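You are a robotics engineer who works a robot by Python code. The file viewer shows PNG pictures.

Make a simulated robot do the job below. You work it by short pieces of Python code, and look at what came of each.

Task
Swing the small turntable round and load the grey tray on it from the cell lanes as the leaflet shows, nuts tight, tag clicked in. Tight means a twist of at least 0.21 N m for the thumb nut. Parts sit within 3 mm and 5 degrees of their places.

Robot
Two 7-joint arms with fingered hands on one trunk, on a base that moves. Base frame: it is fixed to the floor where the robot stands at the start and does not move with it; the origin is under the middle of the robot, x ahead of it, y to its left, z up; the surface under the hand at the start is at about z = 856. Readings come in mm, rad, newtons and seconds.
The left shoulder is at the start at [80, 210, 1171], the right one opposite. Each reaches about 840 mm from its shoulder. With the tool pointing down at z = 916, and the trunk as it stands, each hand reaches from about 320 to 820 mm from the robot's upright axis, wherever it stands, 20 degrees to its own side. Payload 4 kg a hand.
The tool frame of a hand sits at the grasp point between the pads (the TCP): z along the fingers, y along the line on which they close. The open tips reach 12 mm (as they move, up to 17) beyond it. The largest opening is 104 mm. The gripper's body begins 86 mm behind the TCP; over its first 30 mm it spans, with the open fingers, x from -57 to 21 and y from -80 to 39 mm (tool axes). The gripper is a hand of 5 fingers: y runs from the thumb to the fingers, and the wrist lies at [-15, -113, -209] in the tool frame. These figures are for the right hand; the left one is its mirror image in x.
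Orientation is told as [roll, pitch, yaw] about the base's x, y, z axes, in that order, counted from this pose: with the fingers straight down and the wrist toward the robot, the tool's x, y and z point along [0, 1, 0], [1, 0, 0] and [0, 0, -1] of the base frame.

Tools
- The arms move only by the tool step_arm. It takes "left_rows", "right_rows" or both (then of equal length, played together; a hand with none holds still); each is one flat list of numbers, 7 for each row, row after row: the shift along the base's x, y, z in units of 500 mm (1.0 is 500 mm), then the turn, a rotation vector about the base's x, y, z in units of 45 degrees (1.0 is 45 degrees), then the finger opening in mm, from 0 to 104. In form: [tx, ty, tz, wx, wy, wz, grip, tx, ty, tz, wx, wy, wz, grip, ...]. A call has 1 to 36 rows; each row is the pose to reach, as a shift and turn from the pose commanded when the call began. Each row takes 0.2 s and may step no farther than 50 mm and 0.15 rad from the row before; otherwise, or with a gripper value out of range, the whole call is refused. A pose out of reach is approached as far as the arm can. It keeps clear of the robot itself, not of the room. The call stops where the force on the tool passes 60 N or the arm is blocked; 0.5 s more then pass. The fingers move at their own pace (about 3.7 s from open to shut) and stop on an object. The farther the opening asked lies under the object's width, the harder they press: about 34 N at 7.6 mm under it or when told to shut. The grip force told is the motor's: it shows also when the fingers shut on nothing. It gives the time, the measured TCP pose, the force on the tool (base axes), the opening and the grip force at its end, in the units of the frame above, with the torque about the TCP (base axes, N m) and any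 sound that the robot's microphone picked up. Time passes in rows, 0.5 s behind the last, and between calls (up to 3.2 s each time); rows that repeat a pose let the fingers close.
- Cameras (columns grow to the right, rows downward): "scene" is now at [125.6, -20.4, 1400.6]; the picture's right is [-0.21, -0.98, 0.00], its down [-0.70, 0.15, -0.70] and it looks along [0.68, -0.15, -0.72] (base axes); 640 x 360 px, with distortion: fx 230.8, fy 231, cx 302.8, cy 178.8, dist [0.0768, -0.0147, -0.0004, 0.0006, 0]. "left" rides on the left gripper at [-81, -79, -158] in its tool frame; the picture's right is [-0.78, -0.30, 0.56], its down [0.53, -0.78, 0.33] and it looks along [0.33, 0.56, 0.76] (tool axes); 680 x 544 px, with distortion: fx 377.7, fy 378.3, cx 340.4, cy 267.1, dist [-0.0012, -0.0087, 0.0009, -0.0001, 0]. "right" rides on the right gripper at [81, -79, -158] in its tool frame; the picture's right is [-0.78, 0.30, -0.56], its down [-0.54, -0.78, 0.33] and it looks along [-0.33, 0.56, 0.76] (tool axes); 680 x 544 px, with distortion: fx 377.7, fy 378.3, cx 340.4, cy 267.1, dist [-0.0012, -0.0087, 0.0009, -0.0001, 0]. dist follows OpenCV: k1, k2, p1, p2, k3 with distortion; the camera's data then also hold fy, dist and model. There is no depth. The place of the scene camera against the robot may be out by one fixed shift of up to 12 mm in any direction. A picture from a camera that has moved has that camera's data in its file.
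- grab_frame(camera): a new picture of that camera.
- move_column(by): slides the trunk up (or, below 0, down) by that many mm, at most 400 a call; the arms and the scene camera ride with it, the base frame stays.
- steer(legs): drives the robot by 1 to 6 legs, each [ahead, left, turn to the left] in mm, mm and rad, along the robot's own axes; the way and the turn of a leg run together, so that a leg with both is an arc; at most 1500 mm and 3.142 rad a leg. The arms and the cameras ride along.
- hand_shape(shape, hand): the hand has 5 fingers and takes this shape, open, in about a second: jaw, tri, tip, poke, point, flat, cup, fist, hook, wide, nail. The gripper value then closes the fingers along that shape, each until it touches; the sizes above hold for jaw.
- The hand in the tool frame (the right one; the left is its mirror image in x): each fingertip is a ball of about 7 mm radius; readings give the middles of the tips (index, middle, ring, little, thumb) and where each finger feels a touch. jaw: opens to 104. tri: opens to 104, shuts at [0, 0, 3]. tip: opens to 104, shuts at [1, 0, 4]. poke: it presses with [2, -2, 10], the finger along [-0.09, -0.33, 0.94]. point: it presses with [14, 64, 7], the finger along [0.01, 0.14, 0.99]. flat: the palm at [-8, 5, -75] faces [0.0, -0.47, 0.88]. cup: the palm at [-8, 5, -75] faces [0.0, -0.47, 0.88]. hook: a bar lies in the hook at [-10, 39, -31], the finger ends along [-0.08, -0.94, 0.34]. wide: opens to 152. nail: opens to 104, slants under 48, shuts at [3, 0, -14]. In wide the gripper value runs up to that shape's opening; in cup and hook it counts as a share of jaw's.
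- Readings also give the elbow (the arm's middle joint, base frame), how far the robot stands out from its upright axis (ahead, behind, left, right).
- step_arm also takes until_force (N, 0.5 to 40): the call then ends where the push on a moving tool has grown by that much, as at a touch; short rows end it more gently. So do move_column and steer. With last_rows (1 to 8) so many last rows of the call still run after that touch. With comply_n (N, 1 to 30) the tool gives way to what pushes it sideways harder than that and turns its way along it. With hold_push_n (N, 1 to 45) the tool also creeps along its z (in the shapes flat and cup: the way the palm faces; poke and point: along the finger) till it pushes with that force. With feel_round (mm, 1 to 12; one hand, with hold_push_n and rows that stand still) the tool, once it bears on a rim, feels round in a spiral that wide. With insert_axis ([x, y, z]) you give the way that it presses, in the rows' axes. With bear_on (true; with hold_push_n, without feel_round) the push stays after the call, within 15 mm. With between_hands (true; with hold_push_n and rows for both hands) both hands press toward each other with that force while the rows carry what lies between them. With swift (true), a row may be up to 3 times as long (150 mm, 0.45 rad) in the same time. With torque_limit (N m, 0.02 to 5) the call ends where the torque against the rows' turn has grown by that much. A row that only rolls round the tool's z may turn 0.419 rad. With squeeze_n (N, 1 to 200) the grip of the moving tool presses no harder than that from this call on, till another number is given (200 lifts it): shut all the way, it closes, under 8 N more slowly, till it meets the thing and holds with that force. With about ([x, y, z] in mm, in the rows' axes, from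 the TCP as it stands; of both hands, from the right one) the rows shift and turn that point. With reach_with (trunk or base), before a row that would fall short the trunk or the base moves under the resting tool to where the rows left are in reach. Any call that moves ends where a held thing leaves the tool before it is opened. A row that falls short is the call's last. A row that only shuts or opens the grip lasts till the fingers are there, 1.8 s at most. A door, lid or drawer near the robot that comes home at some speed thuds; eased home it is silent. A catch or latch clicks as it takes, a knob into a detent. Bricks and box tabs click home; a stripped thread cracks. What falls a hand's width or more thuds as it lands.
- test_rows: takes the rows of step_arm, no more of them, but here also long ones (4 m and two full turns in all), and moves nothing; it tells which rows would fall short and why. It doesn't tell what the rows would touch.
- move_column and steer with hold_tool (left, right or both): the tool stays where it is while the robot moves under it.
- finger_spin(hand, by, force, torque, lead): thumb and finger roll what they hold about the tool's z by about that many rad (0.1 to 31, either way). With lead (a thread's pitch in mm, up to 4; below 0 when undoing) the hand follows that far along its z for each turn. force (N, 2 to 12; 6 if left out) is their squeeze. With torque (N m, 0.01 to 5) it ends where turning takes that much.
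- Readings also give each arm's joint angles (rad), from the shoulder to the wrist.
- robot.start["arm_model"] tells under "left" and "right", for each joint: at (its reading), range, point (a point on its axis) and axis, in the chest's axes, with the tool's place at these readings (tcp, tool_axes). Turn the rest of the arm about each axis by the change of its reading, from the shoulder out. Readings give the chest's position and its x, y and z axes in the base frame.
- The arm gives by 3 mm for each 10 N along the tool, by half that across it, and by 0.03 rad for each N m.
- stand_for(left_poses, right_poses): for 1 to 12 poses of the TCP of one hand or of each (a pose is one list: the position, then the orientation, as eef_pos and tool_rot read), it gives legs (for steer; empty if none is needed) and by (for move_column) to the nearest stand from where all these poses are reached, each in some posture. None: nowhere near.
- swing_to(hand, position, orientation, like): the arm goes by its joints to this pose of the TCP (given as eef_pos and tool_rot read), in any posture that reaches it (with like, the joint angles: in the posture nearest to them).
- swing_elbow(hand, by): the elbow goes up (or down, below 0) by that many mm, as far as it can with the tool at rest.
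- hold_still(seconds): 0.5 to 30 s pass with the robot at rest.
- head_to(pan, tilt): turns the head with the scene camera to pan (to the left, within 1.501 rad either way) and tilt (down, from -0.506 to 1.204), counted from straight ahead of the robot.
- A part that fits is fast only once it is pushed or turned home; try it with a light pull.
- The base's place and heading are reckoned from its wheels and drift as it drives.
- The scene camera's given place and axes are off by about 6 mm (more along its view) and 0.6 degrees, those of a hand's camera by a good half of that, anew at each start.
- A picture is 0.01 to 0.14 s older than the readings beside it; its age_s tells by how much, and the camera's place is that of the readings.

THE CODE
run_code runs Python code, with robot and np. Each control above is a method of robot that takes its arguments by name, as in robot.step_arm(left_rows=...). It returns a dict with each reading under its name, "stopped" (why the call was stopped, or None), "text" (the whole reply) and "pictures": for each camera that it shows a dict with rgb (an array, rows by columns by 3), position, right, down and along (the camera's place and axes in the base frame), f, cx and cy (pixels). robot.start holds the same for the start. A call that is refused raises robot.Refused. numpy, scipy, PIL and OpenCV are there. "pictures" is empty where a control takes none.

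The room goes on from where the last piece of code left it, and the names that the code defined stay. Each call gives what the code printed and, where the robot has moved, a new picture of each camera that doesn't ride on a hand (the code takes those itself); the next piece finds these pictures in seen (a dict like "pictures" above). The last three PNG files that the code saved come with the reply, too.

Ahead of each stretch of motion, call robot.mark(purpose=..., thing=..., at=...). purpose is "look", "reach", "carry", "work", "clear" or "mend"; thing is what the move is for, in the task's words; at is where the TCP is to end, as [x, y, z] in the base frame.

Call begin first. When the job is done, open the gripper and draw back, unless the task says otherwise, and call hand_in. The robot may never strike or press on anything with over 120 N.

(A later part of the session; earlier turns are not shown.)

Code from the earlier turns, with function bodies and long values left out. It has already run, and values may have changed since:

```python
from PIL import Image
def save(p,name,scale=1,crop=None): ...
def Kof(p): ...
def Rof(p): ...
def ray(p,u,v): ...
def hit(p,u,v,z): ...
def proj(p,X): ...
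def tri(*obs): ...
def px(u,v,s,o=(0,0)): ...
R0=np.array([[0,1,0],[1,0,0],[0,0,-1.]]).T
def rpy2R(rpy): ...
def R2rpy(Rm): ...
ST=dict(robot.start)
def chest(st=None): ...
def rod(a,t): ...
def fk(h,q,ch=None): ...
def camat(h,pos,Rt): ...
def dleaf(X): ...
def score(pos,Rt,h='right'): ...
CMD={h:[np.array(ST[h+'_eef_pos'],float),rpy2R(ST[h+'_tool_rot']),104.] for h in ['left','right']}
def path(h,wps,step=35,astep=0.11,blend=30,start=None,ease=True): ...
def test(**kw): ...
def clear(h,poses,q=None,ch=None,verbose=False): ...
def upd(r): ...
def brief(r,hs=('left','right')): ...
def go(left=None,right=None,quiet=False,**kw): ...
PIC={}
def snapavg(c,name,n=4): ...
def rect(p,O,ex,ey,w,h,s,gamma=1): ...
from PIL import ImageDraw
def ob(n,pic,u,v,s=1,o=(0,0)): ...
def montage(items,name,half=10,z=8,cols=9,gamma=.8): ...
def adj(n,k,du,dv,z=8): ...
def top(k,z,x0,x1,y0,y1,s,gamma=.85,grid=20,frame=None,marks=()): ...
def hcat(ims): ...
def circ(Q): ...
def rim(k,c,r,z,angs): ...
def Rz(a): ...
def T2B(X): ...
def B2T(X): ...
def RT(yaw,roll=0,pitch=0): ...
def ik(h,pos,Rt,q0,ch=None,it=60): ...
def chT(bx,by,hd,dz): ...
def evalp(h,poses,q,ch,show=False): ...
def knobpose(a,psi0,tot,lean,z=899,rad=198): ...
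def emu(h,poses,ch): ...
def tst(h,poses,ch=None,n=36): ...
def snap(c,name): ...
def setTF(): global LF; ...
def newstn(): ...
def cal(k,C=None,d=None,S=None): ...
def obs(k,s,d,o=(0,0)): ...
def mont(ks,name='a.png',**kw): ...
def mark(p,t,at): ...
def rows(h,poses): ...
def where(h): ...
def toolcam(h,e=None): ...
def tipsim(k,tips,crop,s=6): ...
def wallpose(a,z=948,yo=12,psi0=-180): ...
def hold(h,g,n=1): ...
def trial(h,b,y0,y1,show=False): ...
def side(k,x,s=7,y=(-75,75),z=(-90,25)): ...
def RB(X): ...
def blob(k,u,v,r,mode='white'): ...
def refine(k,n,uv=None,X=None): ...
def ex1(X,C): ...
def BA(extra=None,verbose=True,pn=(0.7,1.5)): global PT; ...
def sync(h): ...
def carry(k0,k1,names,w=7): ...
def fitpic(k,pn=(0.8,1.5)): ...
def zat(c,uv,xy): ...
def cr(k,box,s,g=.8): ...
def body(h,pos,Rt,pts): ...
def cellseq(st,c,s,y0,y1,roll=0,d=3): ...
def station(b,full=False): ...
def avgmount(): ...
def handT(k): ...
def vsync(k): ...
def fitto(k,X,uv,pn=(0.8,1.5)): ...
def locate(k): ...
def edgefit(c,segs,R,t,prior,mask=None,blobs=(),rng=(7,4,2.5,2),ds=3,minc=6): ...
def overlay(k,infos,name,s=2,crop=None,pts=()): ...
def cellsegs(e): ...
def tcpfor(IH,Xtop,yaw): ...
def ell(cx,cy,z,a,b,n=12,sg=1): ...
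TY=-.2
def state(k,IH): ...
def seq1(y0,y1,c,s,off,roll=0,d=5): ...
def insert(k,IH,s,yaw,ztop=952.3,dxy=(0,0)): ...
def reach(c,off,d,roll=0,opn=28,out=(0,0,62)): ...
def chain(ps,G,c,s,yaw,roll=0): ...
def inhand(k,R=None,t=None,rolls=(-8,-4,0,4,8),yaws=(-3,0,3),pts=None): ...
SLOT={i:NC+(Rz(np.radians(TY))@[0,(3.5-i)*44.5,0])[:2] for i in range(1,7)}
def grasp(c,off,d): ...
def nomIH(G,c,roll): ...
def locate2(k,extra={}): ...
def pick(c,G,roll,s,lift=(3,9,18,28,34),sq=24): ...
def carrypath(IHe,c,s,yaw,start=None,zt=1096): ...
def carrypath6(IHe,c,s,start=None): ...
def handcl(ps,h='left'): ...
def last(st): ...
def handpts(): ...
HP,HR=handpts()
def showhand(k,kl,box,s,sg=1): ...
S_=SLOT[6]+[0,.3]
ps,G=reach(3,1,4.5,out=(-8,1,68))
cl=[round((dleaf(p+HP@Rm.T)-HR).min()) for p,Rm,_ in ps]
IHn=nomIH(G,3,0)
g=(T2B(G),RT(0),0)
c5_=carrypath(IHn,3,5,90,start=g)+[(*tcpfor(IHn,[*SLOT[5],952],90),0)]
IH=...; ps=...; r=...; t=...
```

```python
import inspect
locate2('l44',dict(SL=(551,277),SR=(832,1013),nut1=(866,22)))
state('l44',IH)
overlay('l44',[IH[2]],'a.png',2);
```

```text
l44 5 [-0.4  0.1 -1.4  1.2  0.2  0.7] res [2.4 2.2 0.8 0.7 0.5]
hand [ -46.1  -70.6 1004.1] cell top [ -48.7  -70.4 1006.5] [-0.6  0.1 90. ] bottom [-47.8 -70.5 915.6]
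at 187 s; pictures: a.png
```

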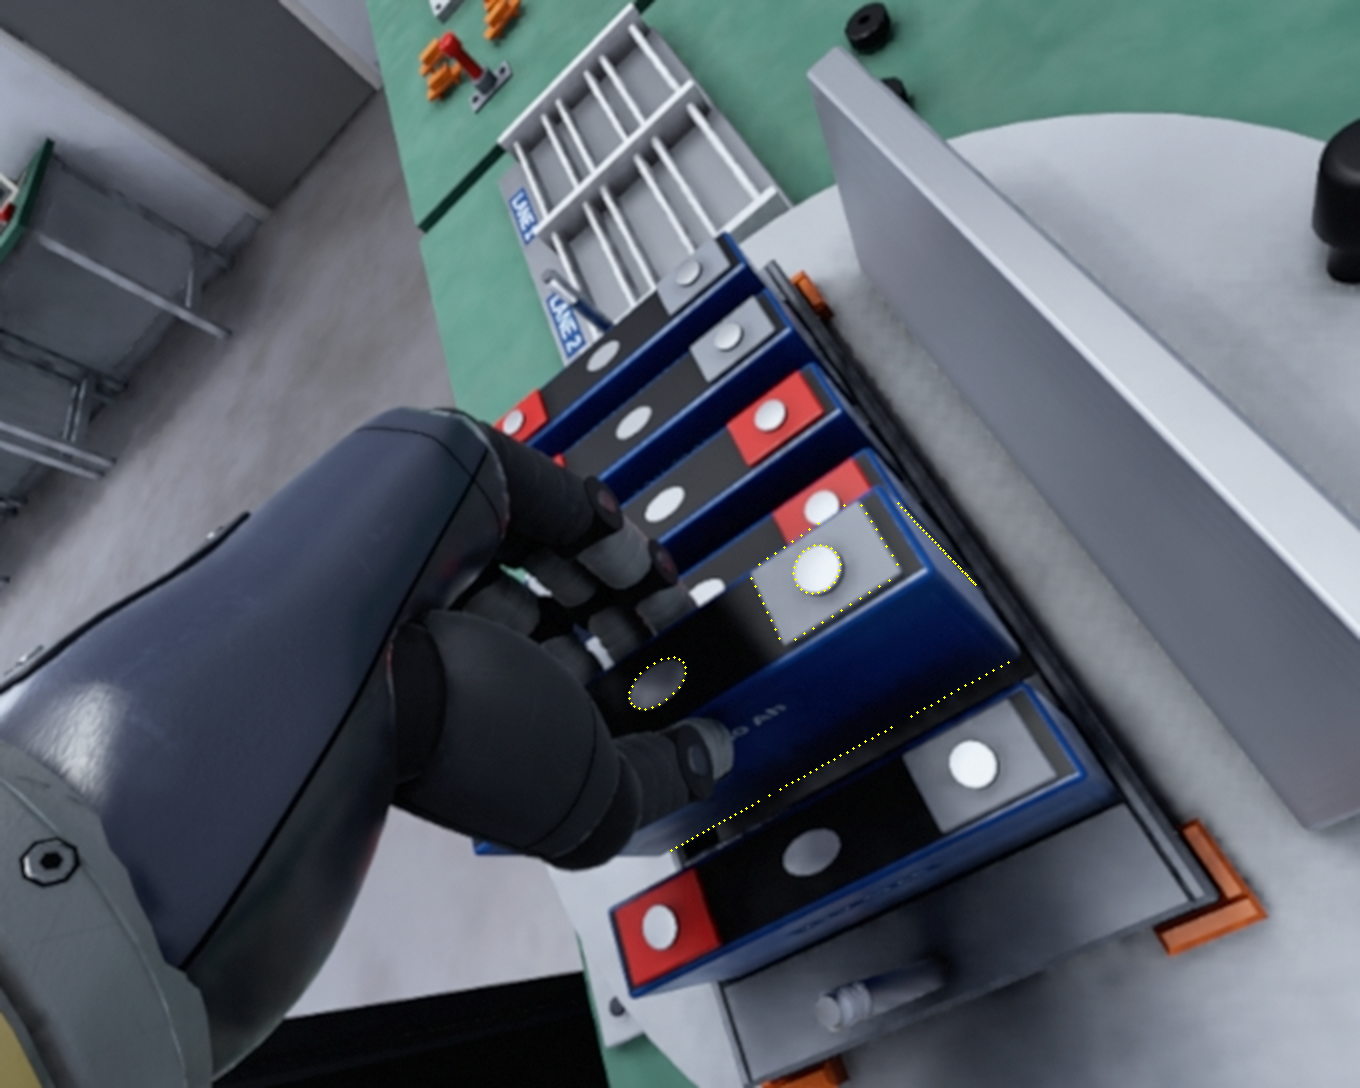

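```python
mark('carry','cell',tcpfor(IH,[*SLOT[5],951.8],90+TY)[0])
r=insert('l44',IH,5,90,ztop=951.8);brief(r,('left',))
snap('left','l45');save(PIC['l45'],'a.png',2)
```

```text
seen hand at [ -46.1  -70.6 1004.1] [-0.2  0.1 88.4]
left T pos [-47.  -71.2 969.3] rpy [ 0.3  0.2 88.4] F [ 1.4  1.3 -7.9] Tq [ 0.   -0.04 -0.05] w 18.0 gf 23.9 tips [[-4.4, 17.6, 3.6], [10.6, 17.4, 4.3], [27.8, 17.4, 0.1], [42.0, 13.4, -11.4], [-0.3, -19.0, 3.2]]
left T pos [-46.  -70.1 953.9] rpy [ 0.3 -0.5 88.4] F [ 0.6 -2.2  5.8] Tq [ 0.51  0.15 -0.03] w 18.5 gf 24.2 tips [[-4.4, 17.6, 3.6], [10.8, 16.7, 3.9], [27.8, 17.4, 0.1], [42.0, 13.4, -11.4], [-0.3, -19.0, 3.2]]
[[-4.3, 13.2, 4.0], [10.6, 22.0, 2.7], [27.5, 12.1, -0.1], None, [0.1, -13.5, 2.5]]
t: 190.1 | left_eef_pos: [588.2, -165.1, 953.9] | left_tool_rot: [0.006, -0.009, 1.266] | left_wrist_force: [0.0, -2.3, 5.8] | left_ft_torque: [0.53, 0.0, -0.03] | left_width: 18.5 | left_grip_force: 24.2 | left_shape: jaw | left_touch: [[-4.3, 13.2, 4.0], [10.6, 22.0, 2.7], [27.5, 12.1, -0.1], -, [0.1, -13.5, 2.5]] | left_joint angles: [-1.688, 0.831, 1.19, 1.215, -1.381, -1.794, 1.831] | left_elbow: [291.4, -101.3, 1142.3] | left joints allow a turn about the tool's z of: [3.665, -1.396] | robot x, y, heading: [255.3, -96.6, -0.016] | chest position: [255.6, -100.5, 1350.2]
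at 190 s; pictures: scene, a.png
```

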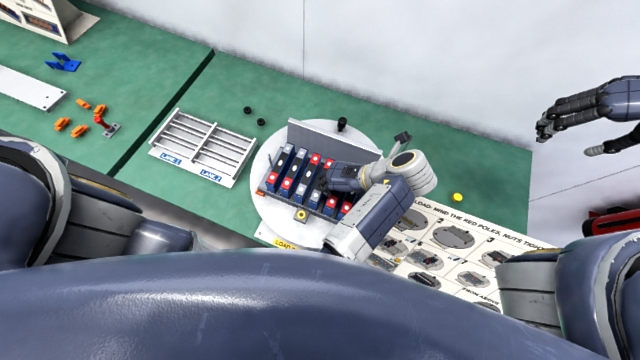

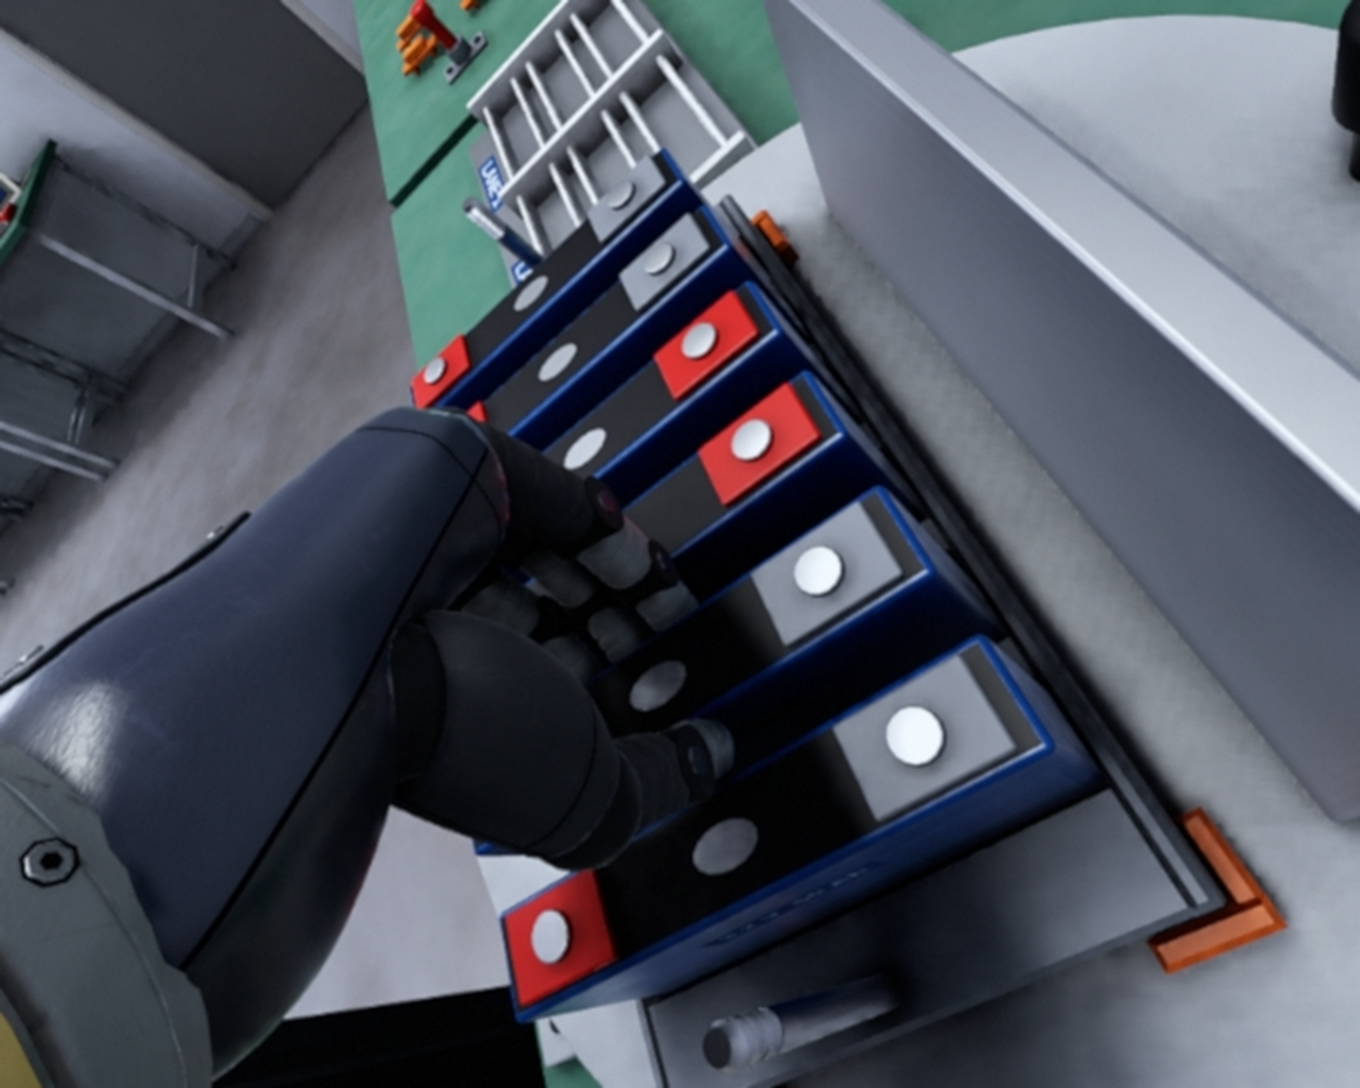

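```python
locate2('l45',dict(SL=(470,206),SR=(718,1046)))
IH2=inhand('l45',IH[0],IH[1],rolls=(0,),yaws=(0,))
state('l45',IH2)
print(B2T(CMD['left'][0]))
snap('right','r18');cr('r18',(0,0,680,544),2).save('a.png')
```

```text
l45 4 [ 0.3  0.2 -2.5  0.5  1.1  1.3] res [1.5 1.2 0.9 0.4]
l45 cell in tool [ 2.5 -0.3 -2.6] rpy [-0.5 -0.9  1.8] 116 135 0.25
hand [-46.5 -71.7 955.4] cell top [-49. -72. 958.] [-0.1 -1.4 90.1] bottom [-48.7 -69.8 867. ]
[-46.678 -70.42  949.369]
at 190 s; pictures: a.png
```

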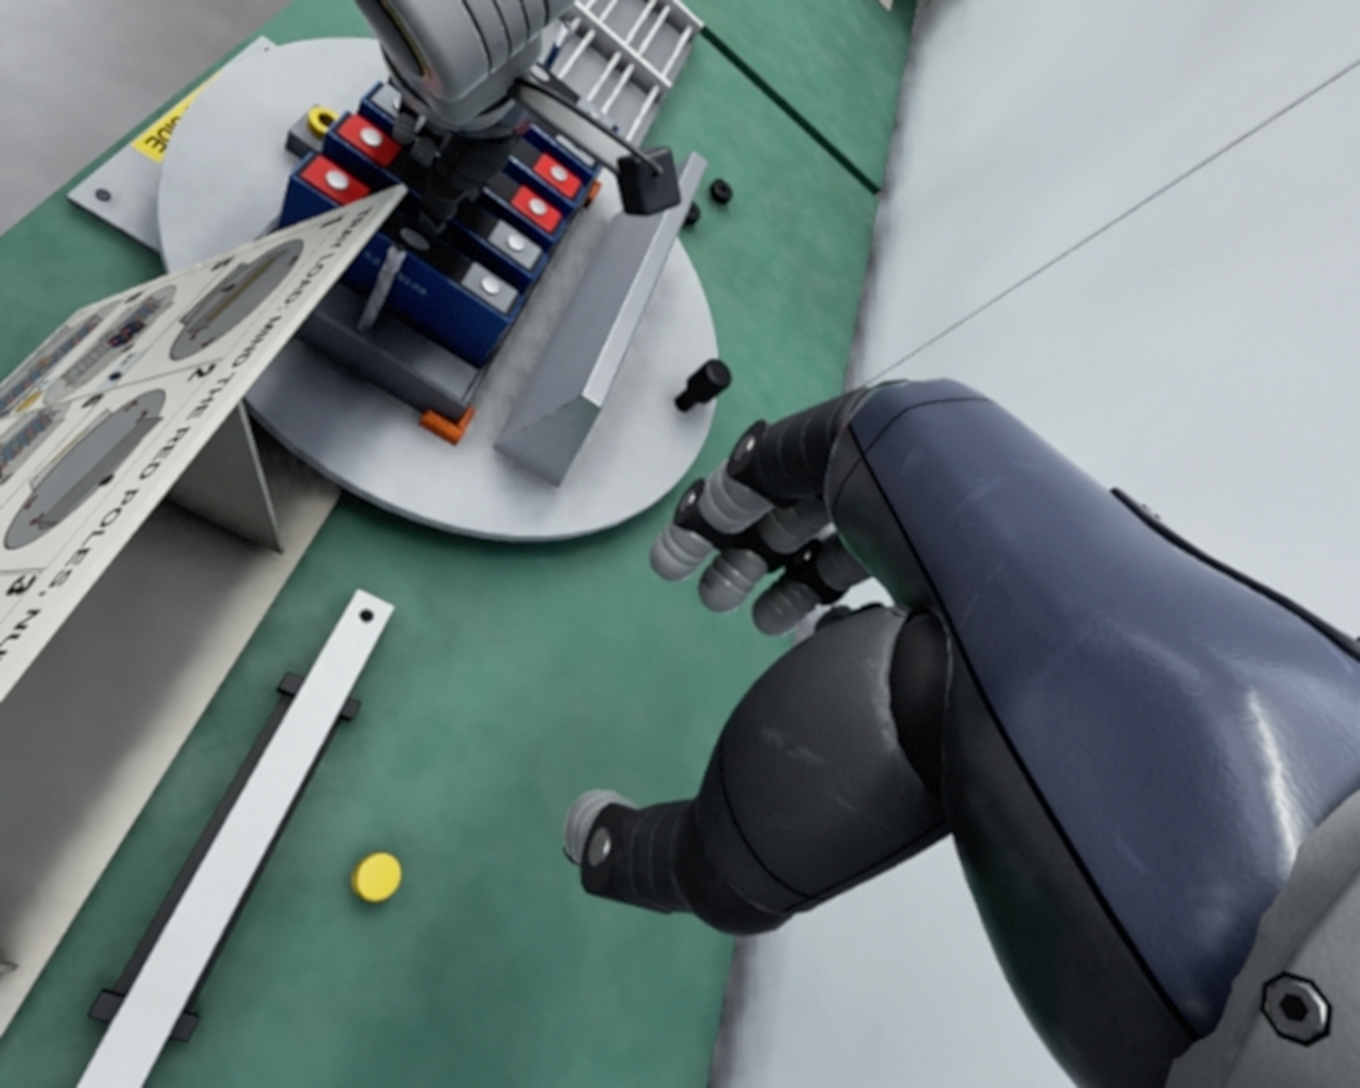

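```python
print({k:np.round(v,1).tolist() for k,v in PT.items() if k[0]=='p' and k[1].isdigit()})
c=cal('l45')
for n,(u,v) in dict(c1=(622,193),c2=(658,257),c3=(698,340),c4=(751,439),c5=(818,569),c6=(914,735),c6r=(550,935),c1r=(434,370)).items():
    print(n,hit(c,*px(u,v,2),956.8).round(1))
hcat([cr('r18',(130,30,320,190),5),cr('l45',(230,210,400,400),5)]).save('a.png')
```

```text
{'p2r': [-100.0, 62.4, 957.5], 'p2m': [-47.8, 62.6, 952.7], 'p2g': [4.3, 62.7, 957.7]}
c1 [  3.6 108.9 956.8]
c2 [  4.   64.7 956.8]
c3 [  2.6  20.  956.8]
c4 [  2.5 -24.2 956.8]
c5 [  2.  -69.  956.8]
c6 [   3.4 -113.3  956.8]
c6r [-102.1 -113.1  956.8]
c1r [-102.8  110.5  956.8]
at 190 s; pictures: a.png
```

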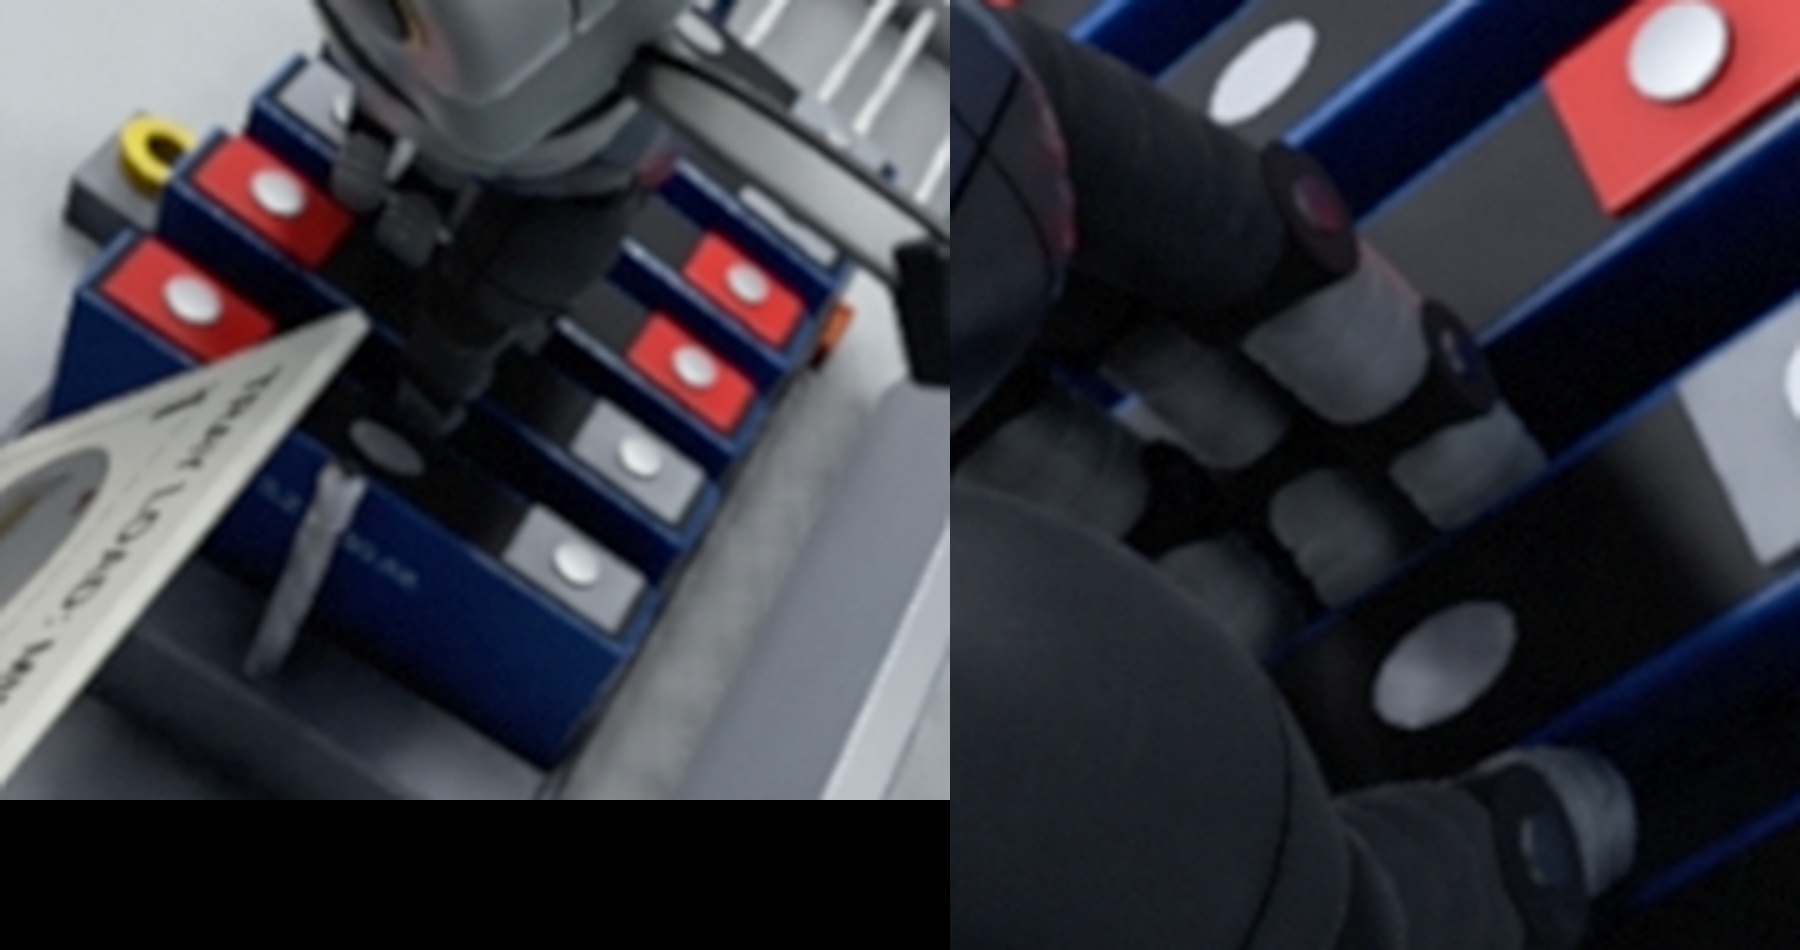

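```python
p,Rm,_=CMD['left']
mark('clear','cell',p+[0,0,80])
ps=[(p+[0,0,2],Rm,21),(p+[0,0,4],Rm,25),(p+[0,0,7],Rm,28),(p+[0,0,12],Rm,28),(p+[0,0,22],Rm,28),(p+[0,0,40],Rm,30),(p+[0,0,64],Rm,34),(p+[0,0,80],Rm,38)]
r=go(left=ps);where('left')
snapavg('left','l46');save(PIC['l46'],'a.png',2)
c=cal('l46')
```

```text
t: 192.1 | left_eef_pos: [584.8, -165.3, 1029.3] | left_tool_rot: [0.008, 0.004, 1.266] | left_wrist_force: [0.7, -0.3, -0.1] | left_ft_torque: [0.0, 0.0, 0.03] | left_width: 38.6 | left_grip_force: 0.0 | left_shape: jaw | left_joint angles: [-1.689, 0.927, 1.119, 1.356, -1.482, -1.915, 1.663] | left_elbow: [287.7, -118.1, 1162.0] | left joints allow a turn about the tool's z of: [3.142, -1.571] | robot x, y, heading: [255.3, -96.6, -0.016] | chest position: [256.5, -98.3, 1347.7]
left T pos [ -49.3  -71.2 1029.3] rpy [ 0.5  0.2 88.4] F [ 0.8 -0.1 -0.1] Tq [0.   0.   0.03] w 38.6 gf 0.0 tips [[-6.4, 25.8, 4.3], [11.7, 25.5, 4.4], [26.9, 27.7, -0.8], [42.9, 28.2, -11.6], [-0.5, -26.3, 2.8]]
at 192 s; pictures: scene, a.png
```

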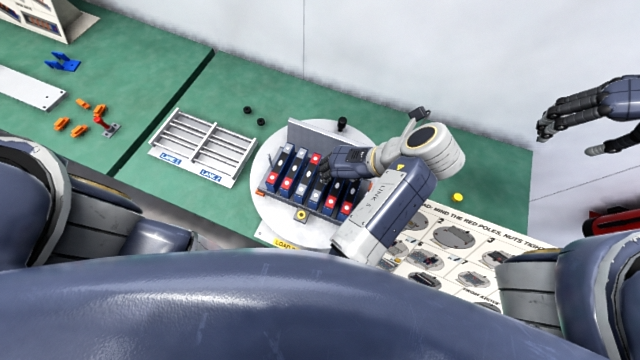

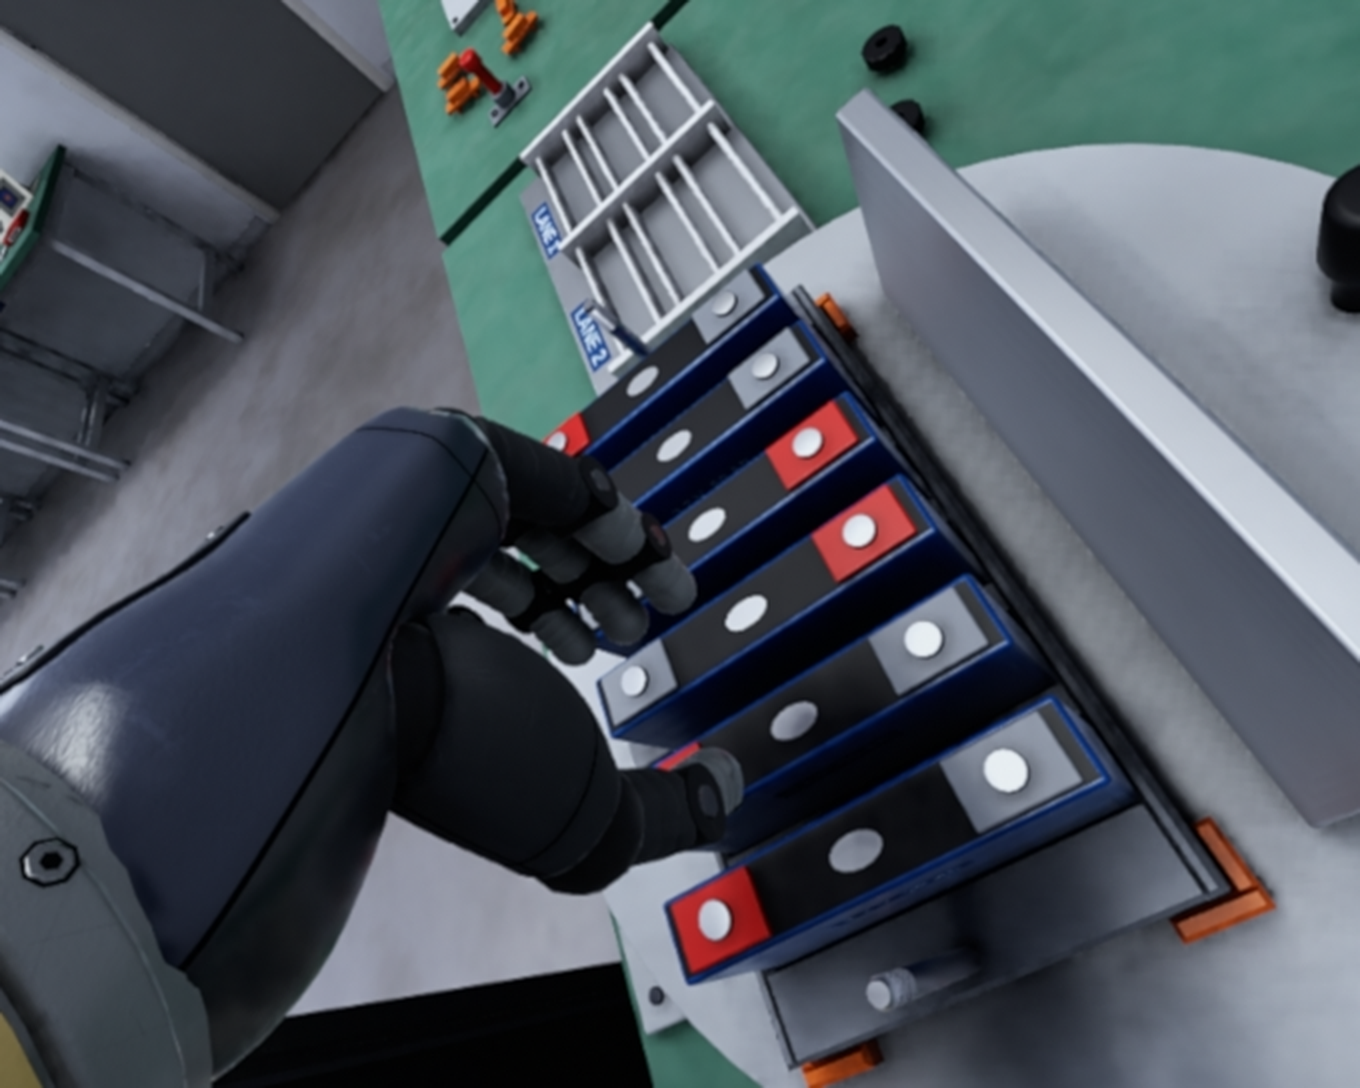

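```python
locate2('l46',dict(SL=(586,305),SR=(879,994),nut1=(884,44)))
c=cal('l46')
for n,(u,v) in dict(c1=(722,303),c2=(763,365),c3=(807,442),c4=(859,530),c5=(923,638),c6=(1006,771),c6r=(714,920),c4n=(634,681)).items():
    print(n,hit(c,*px(u,v,2),956.8).round(1))
snapavg('right','r19',6)
hcat([cr('r19',(130,30,320,190),4),cr('r19',(30,280,230,544),4)]).save('a.png')
print(list(PIC))
import glob,os
print(sorted(glob.glob('*.png'),key=os.path.getmtime))
```

```text
l46 5 [-0.4 -0.2 -0.2  0.8  0.   0.4] res [0.5 0.8 0.9 0.8 2.5]
c1 [  2.1 108.4 956.8]
c2 [  3.5  63.8 956.8]
c3 [  2.7  18.9 956.8]
c4 [  2.5 -24.6 956.8]
c5 [  2.4 -68.9 956.8]
c6 [   3.3 -113.5  956.8]
c6r [-101.6 -113.5  956.8]
c4n [-102.   -24.6  956.8]
['s0', 'l0', 'r0', 'r1', 's1', 'l1', 's2', 'l2', 'r2', 'l3', 'l4', 'l5', 's5', 'l6', 's6', 's7', 'l7', 'r7', 's8', 'l8', 'r8', 'r9', 'r10', 'r11', 'r12', 's13', 'l13', 'r13', 's14', 'l14', 'r14', 's15', 'l15', 'r15', 's16', 'l16', 'r16', 's17', 'l17', 'r17', 'l18', 'l19', 'l20', 's21', 'l21', 'r21', 'l22', 'l23', 'l24', 'l25', 'l26', 'r26', 'l27', 'r27', 'l28', 'l29', 'r29', 'l30', 'r30', 'l31', 'l32', 'r32', 'l33', 'r33', 'l34', 'l35', 'r35', 'l36', 'r36', 'l37', 'r37', 'l38', 'l39', 'r39', 'l40', 'r40', 'l41', 'r41', 'l42', 'r42', 'l43', 'l44', 'r44', 'l45', 'r18', 'l46', 'r19']
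['c.png', 's.png', 'b.png', 'r.png', 'l.png', 'a.png']
at 192 s; pictures: a.png
```

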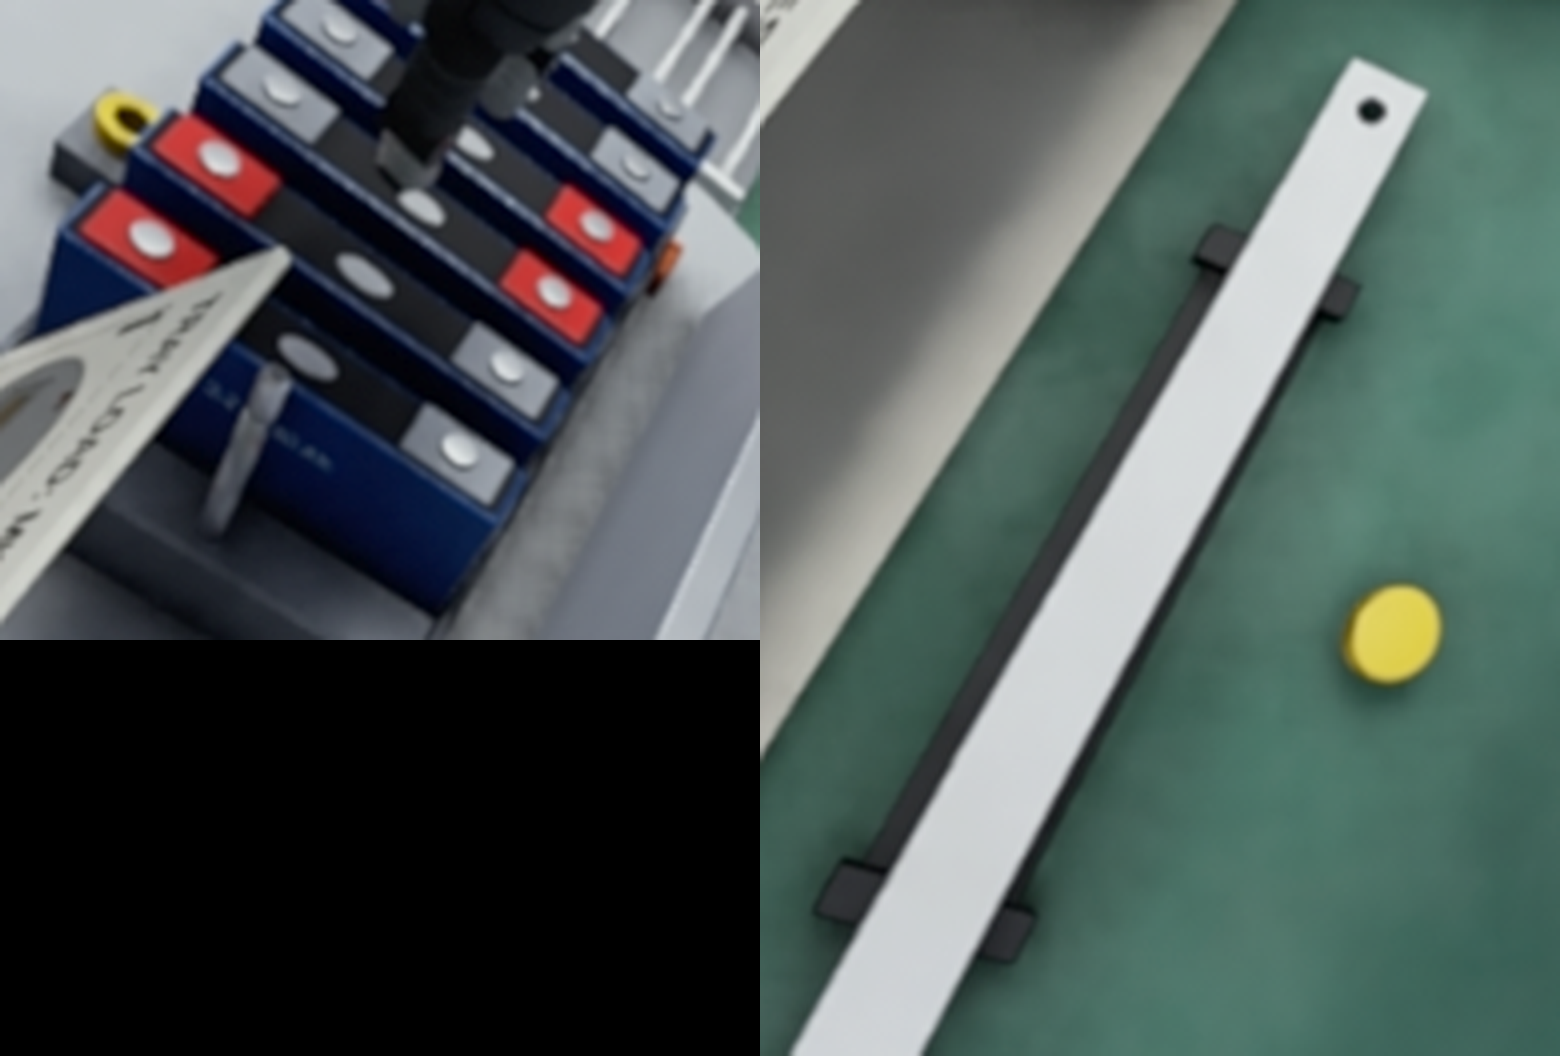

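```python
ks=['r0','r1','r2','r7','r8','r9','r10','r11','r12','r13','r14','r15','r16','r17','l0','l1','l2']
W=Image.new('RGB',(5*400,4*320))
for i,k in enumerate(ks):
    im=Image.fromarray(PIC[k]['rgb']).resize((400,320));ImageDraw.Draw(im).text((3,3),k,fill=(255,0,255));W.paste(im,((i%5)*400,(i//5)*320))
W.save('a.png')
```

```text
at 192 s; pictures: a.png
```

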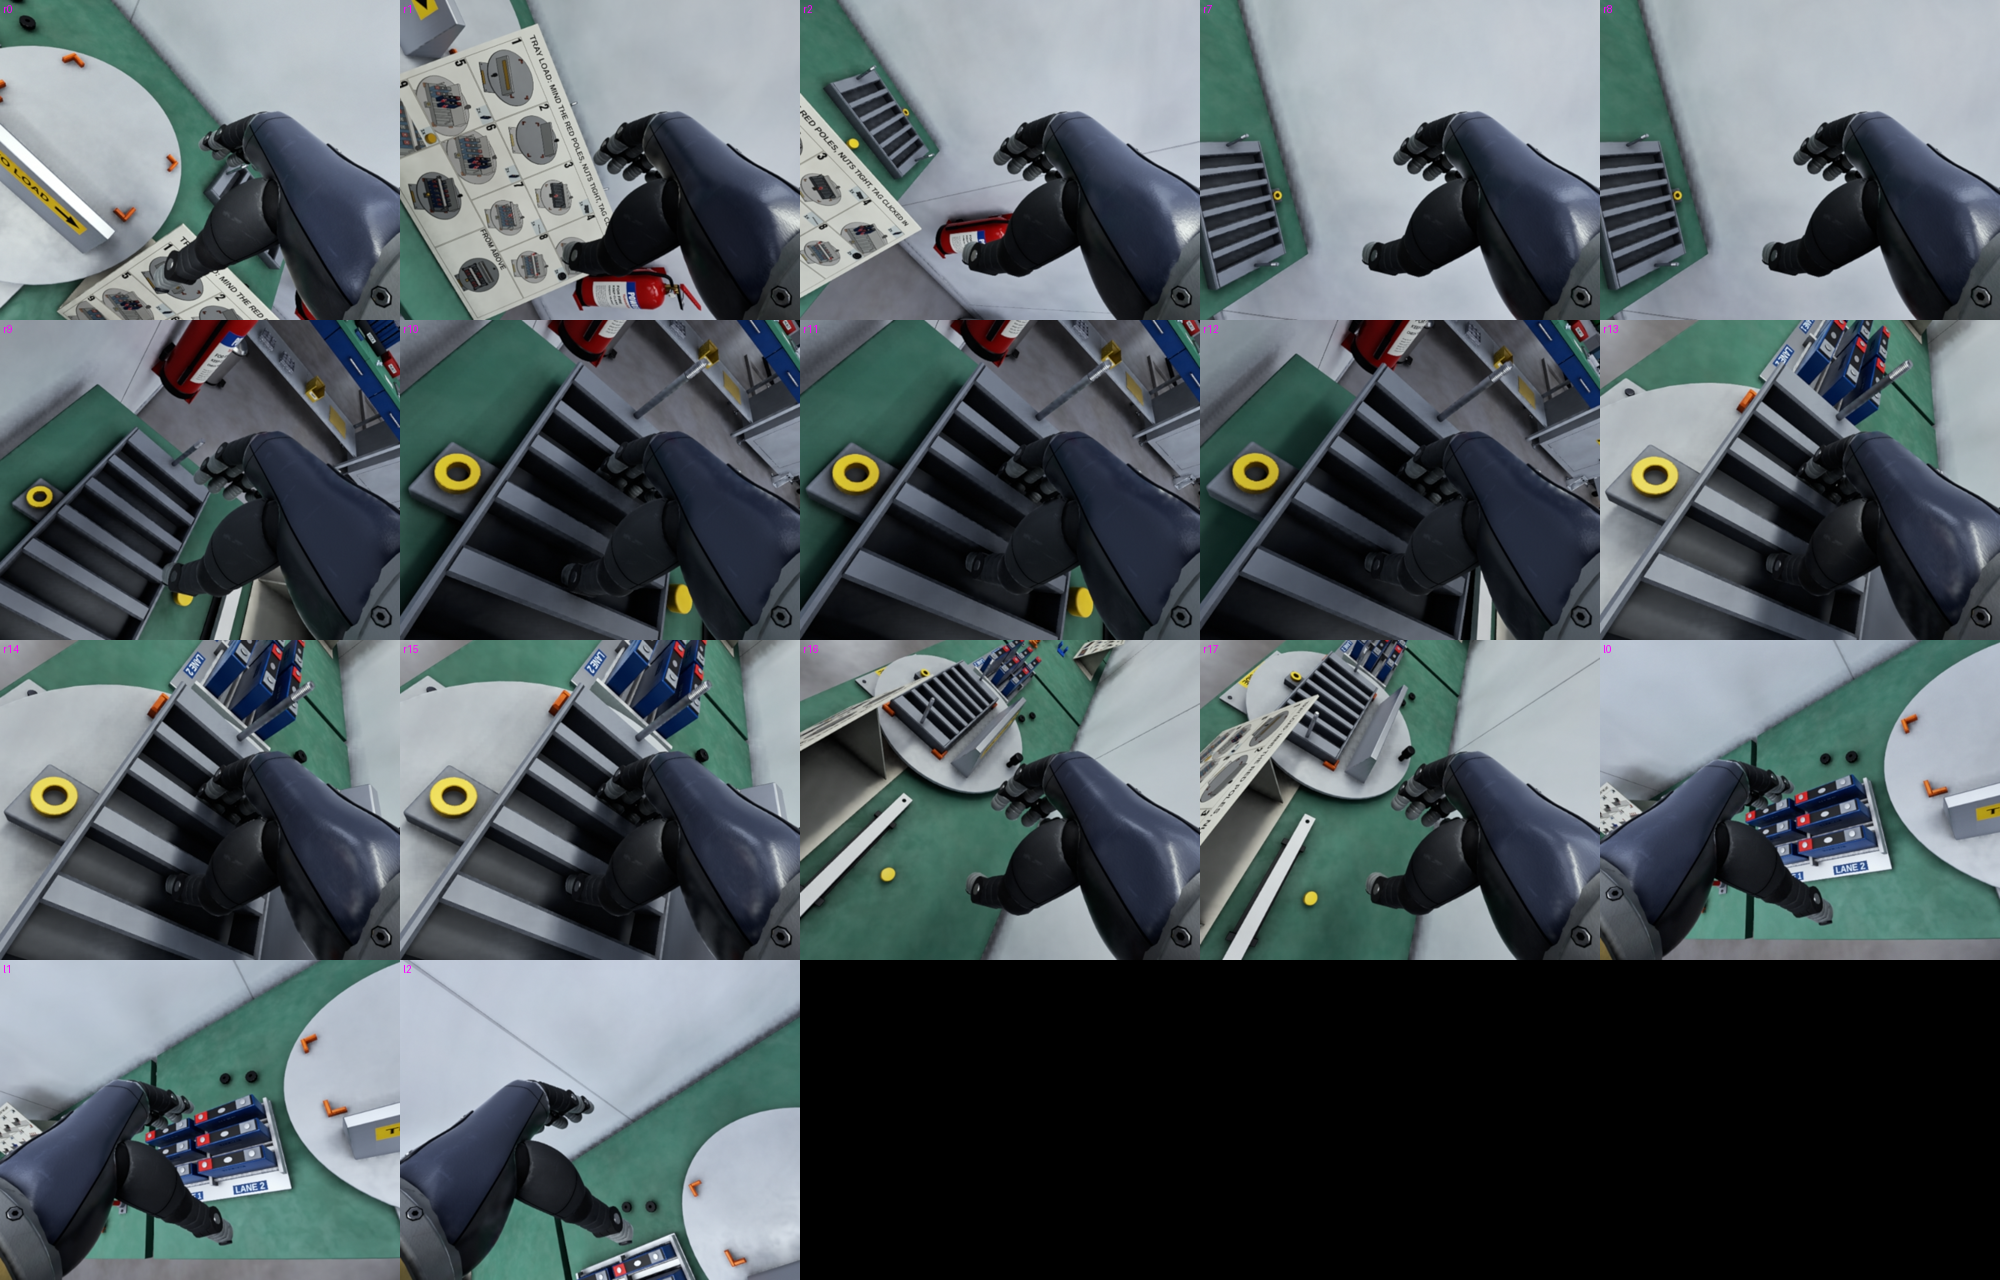

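```python
cr('r1',(0,130,330,544),4.5,1).rotate(68,expand=True,resample=Image.BICUBIC).crop((100,350,2100,1800)).save('a.png')
hcat([cr('r10',(430,430,520,520),7),cr('r11',(430,430,520,520),7),cr('r2',(50,205,140,295),7)]).save('b.png')
hcat([cr('r0',(0,0,90,70),7,.5),cr('l46',(400,0,490,80),7,.5),cr('r14',(470,160,560,240),7,.5)]).save('c.png')
```

```text
at 192 s; pictures: a.png, b.png, c.png
```

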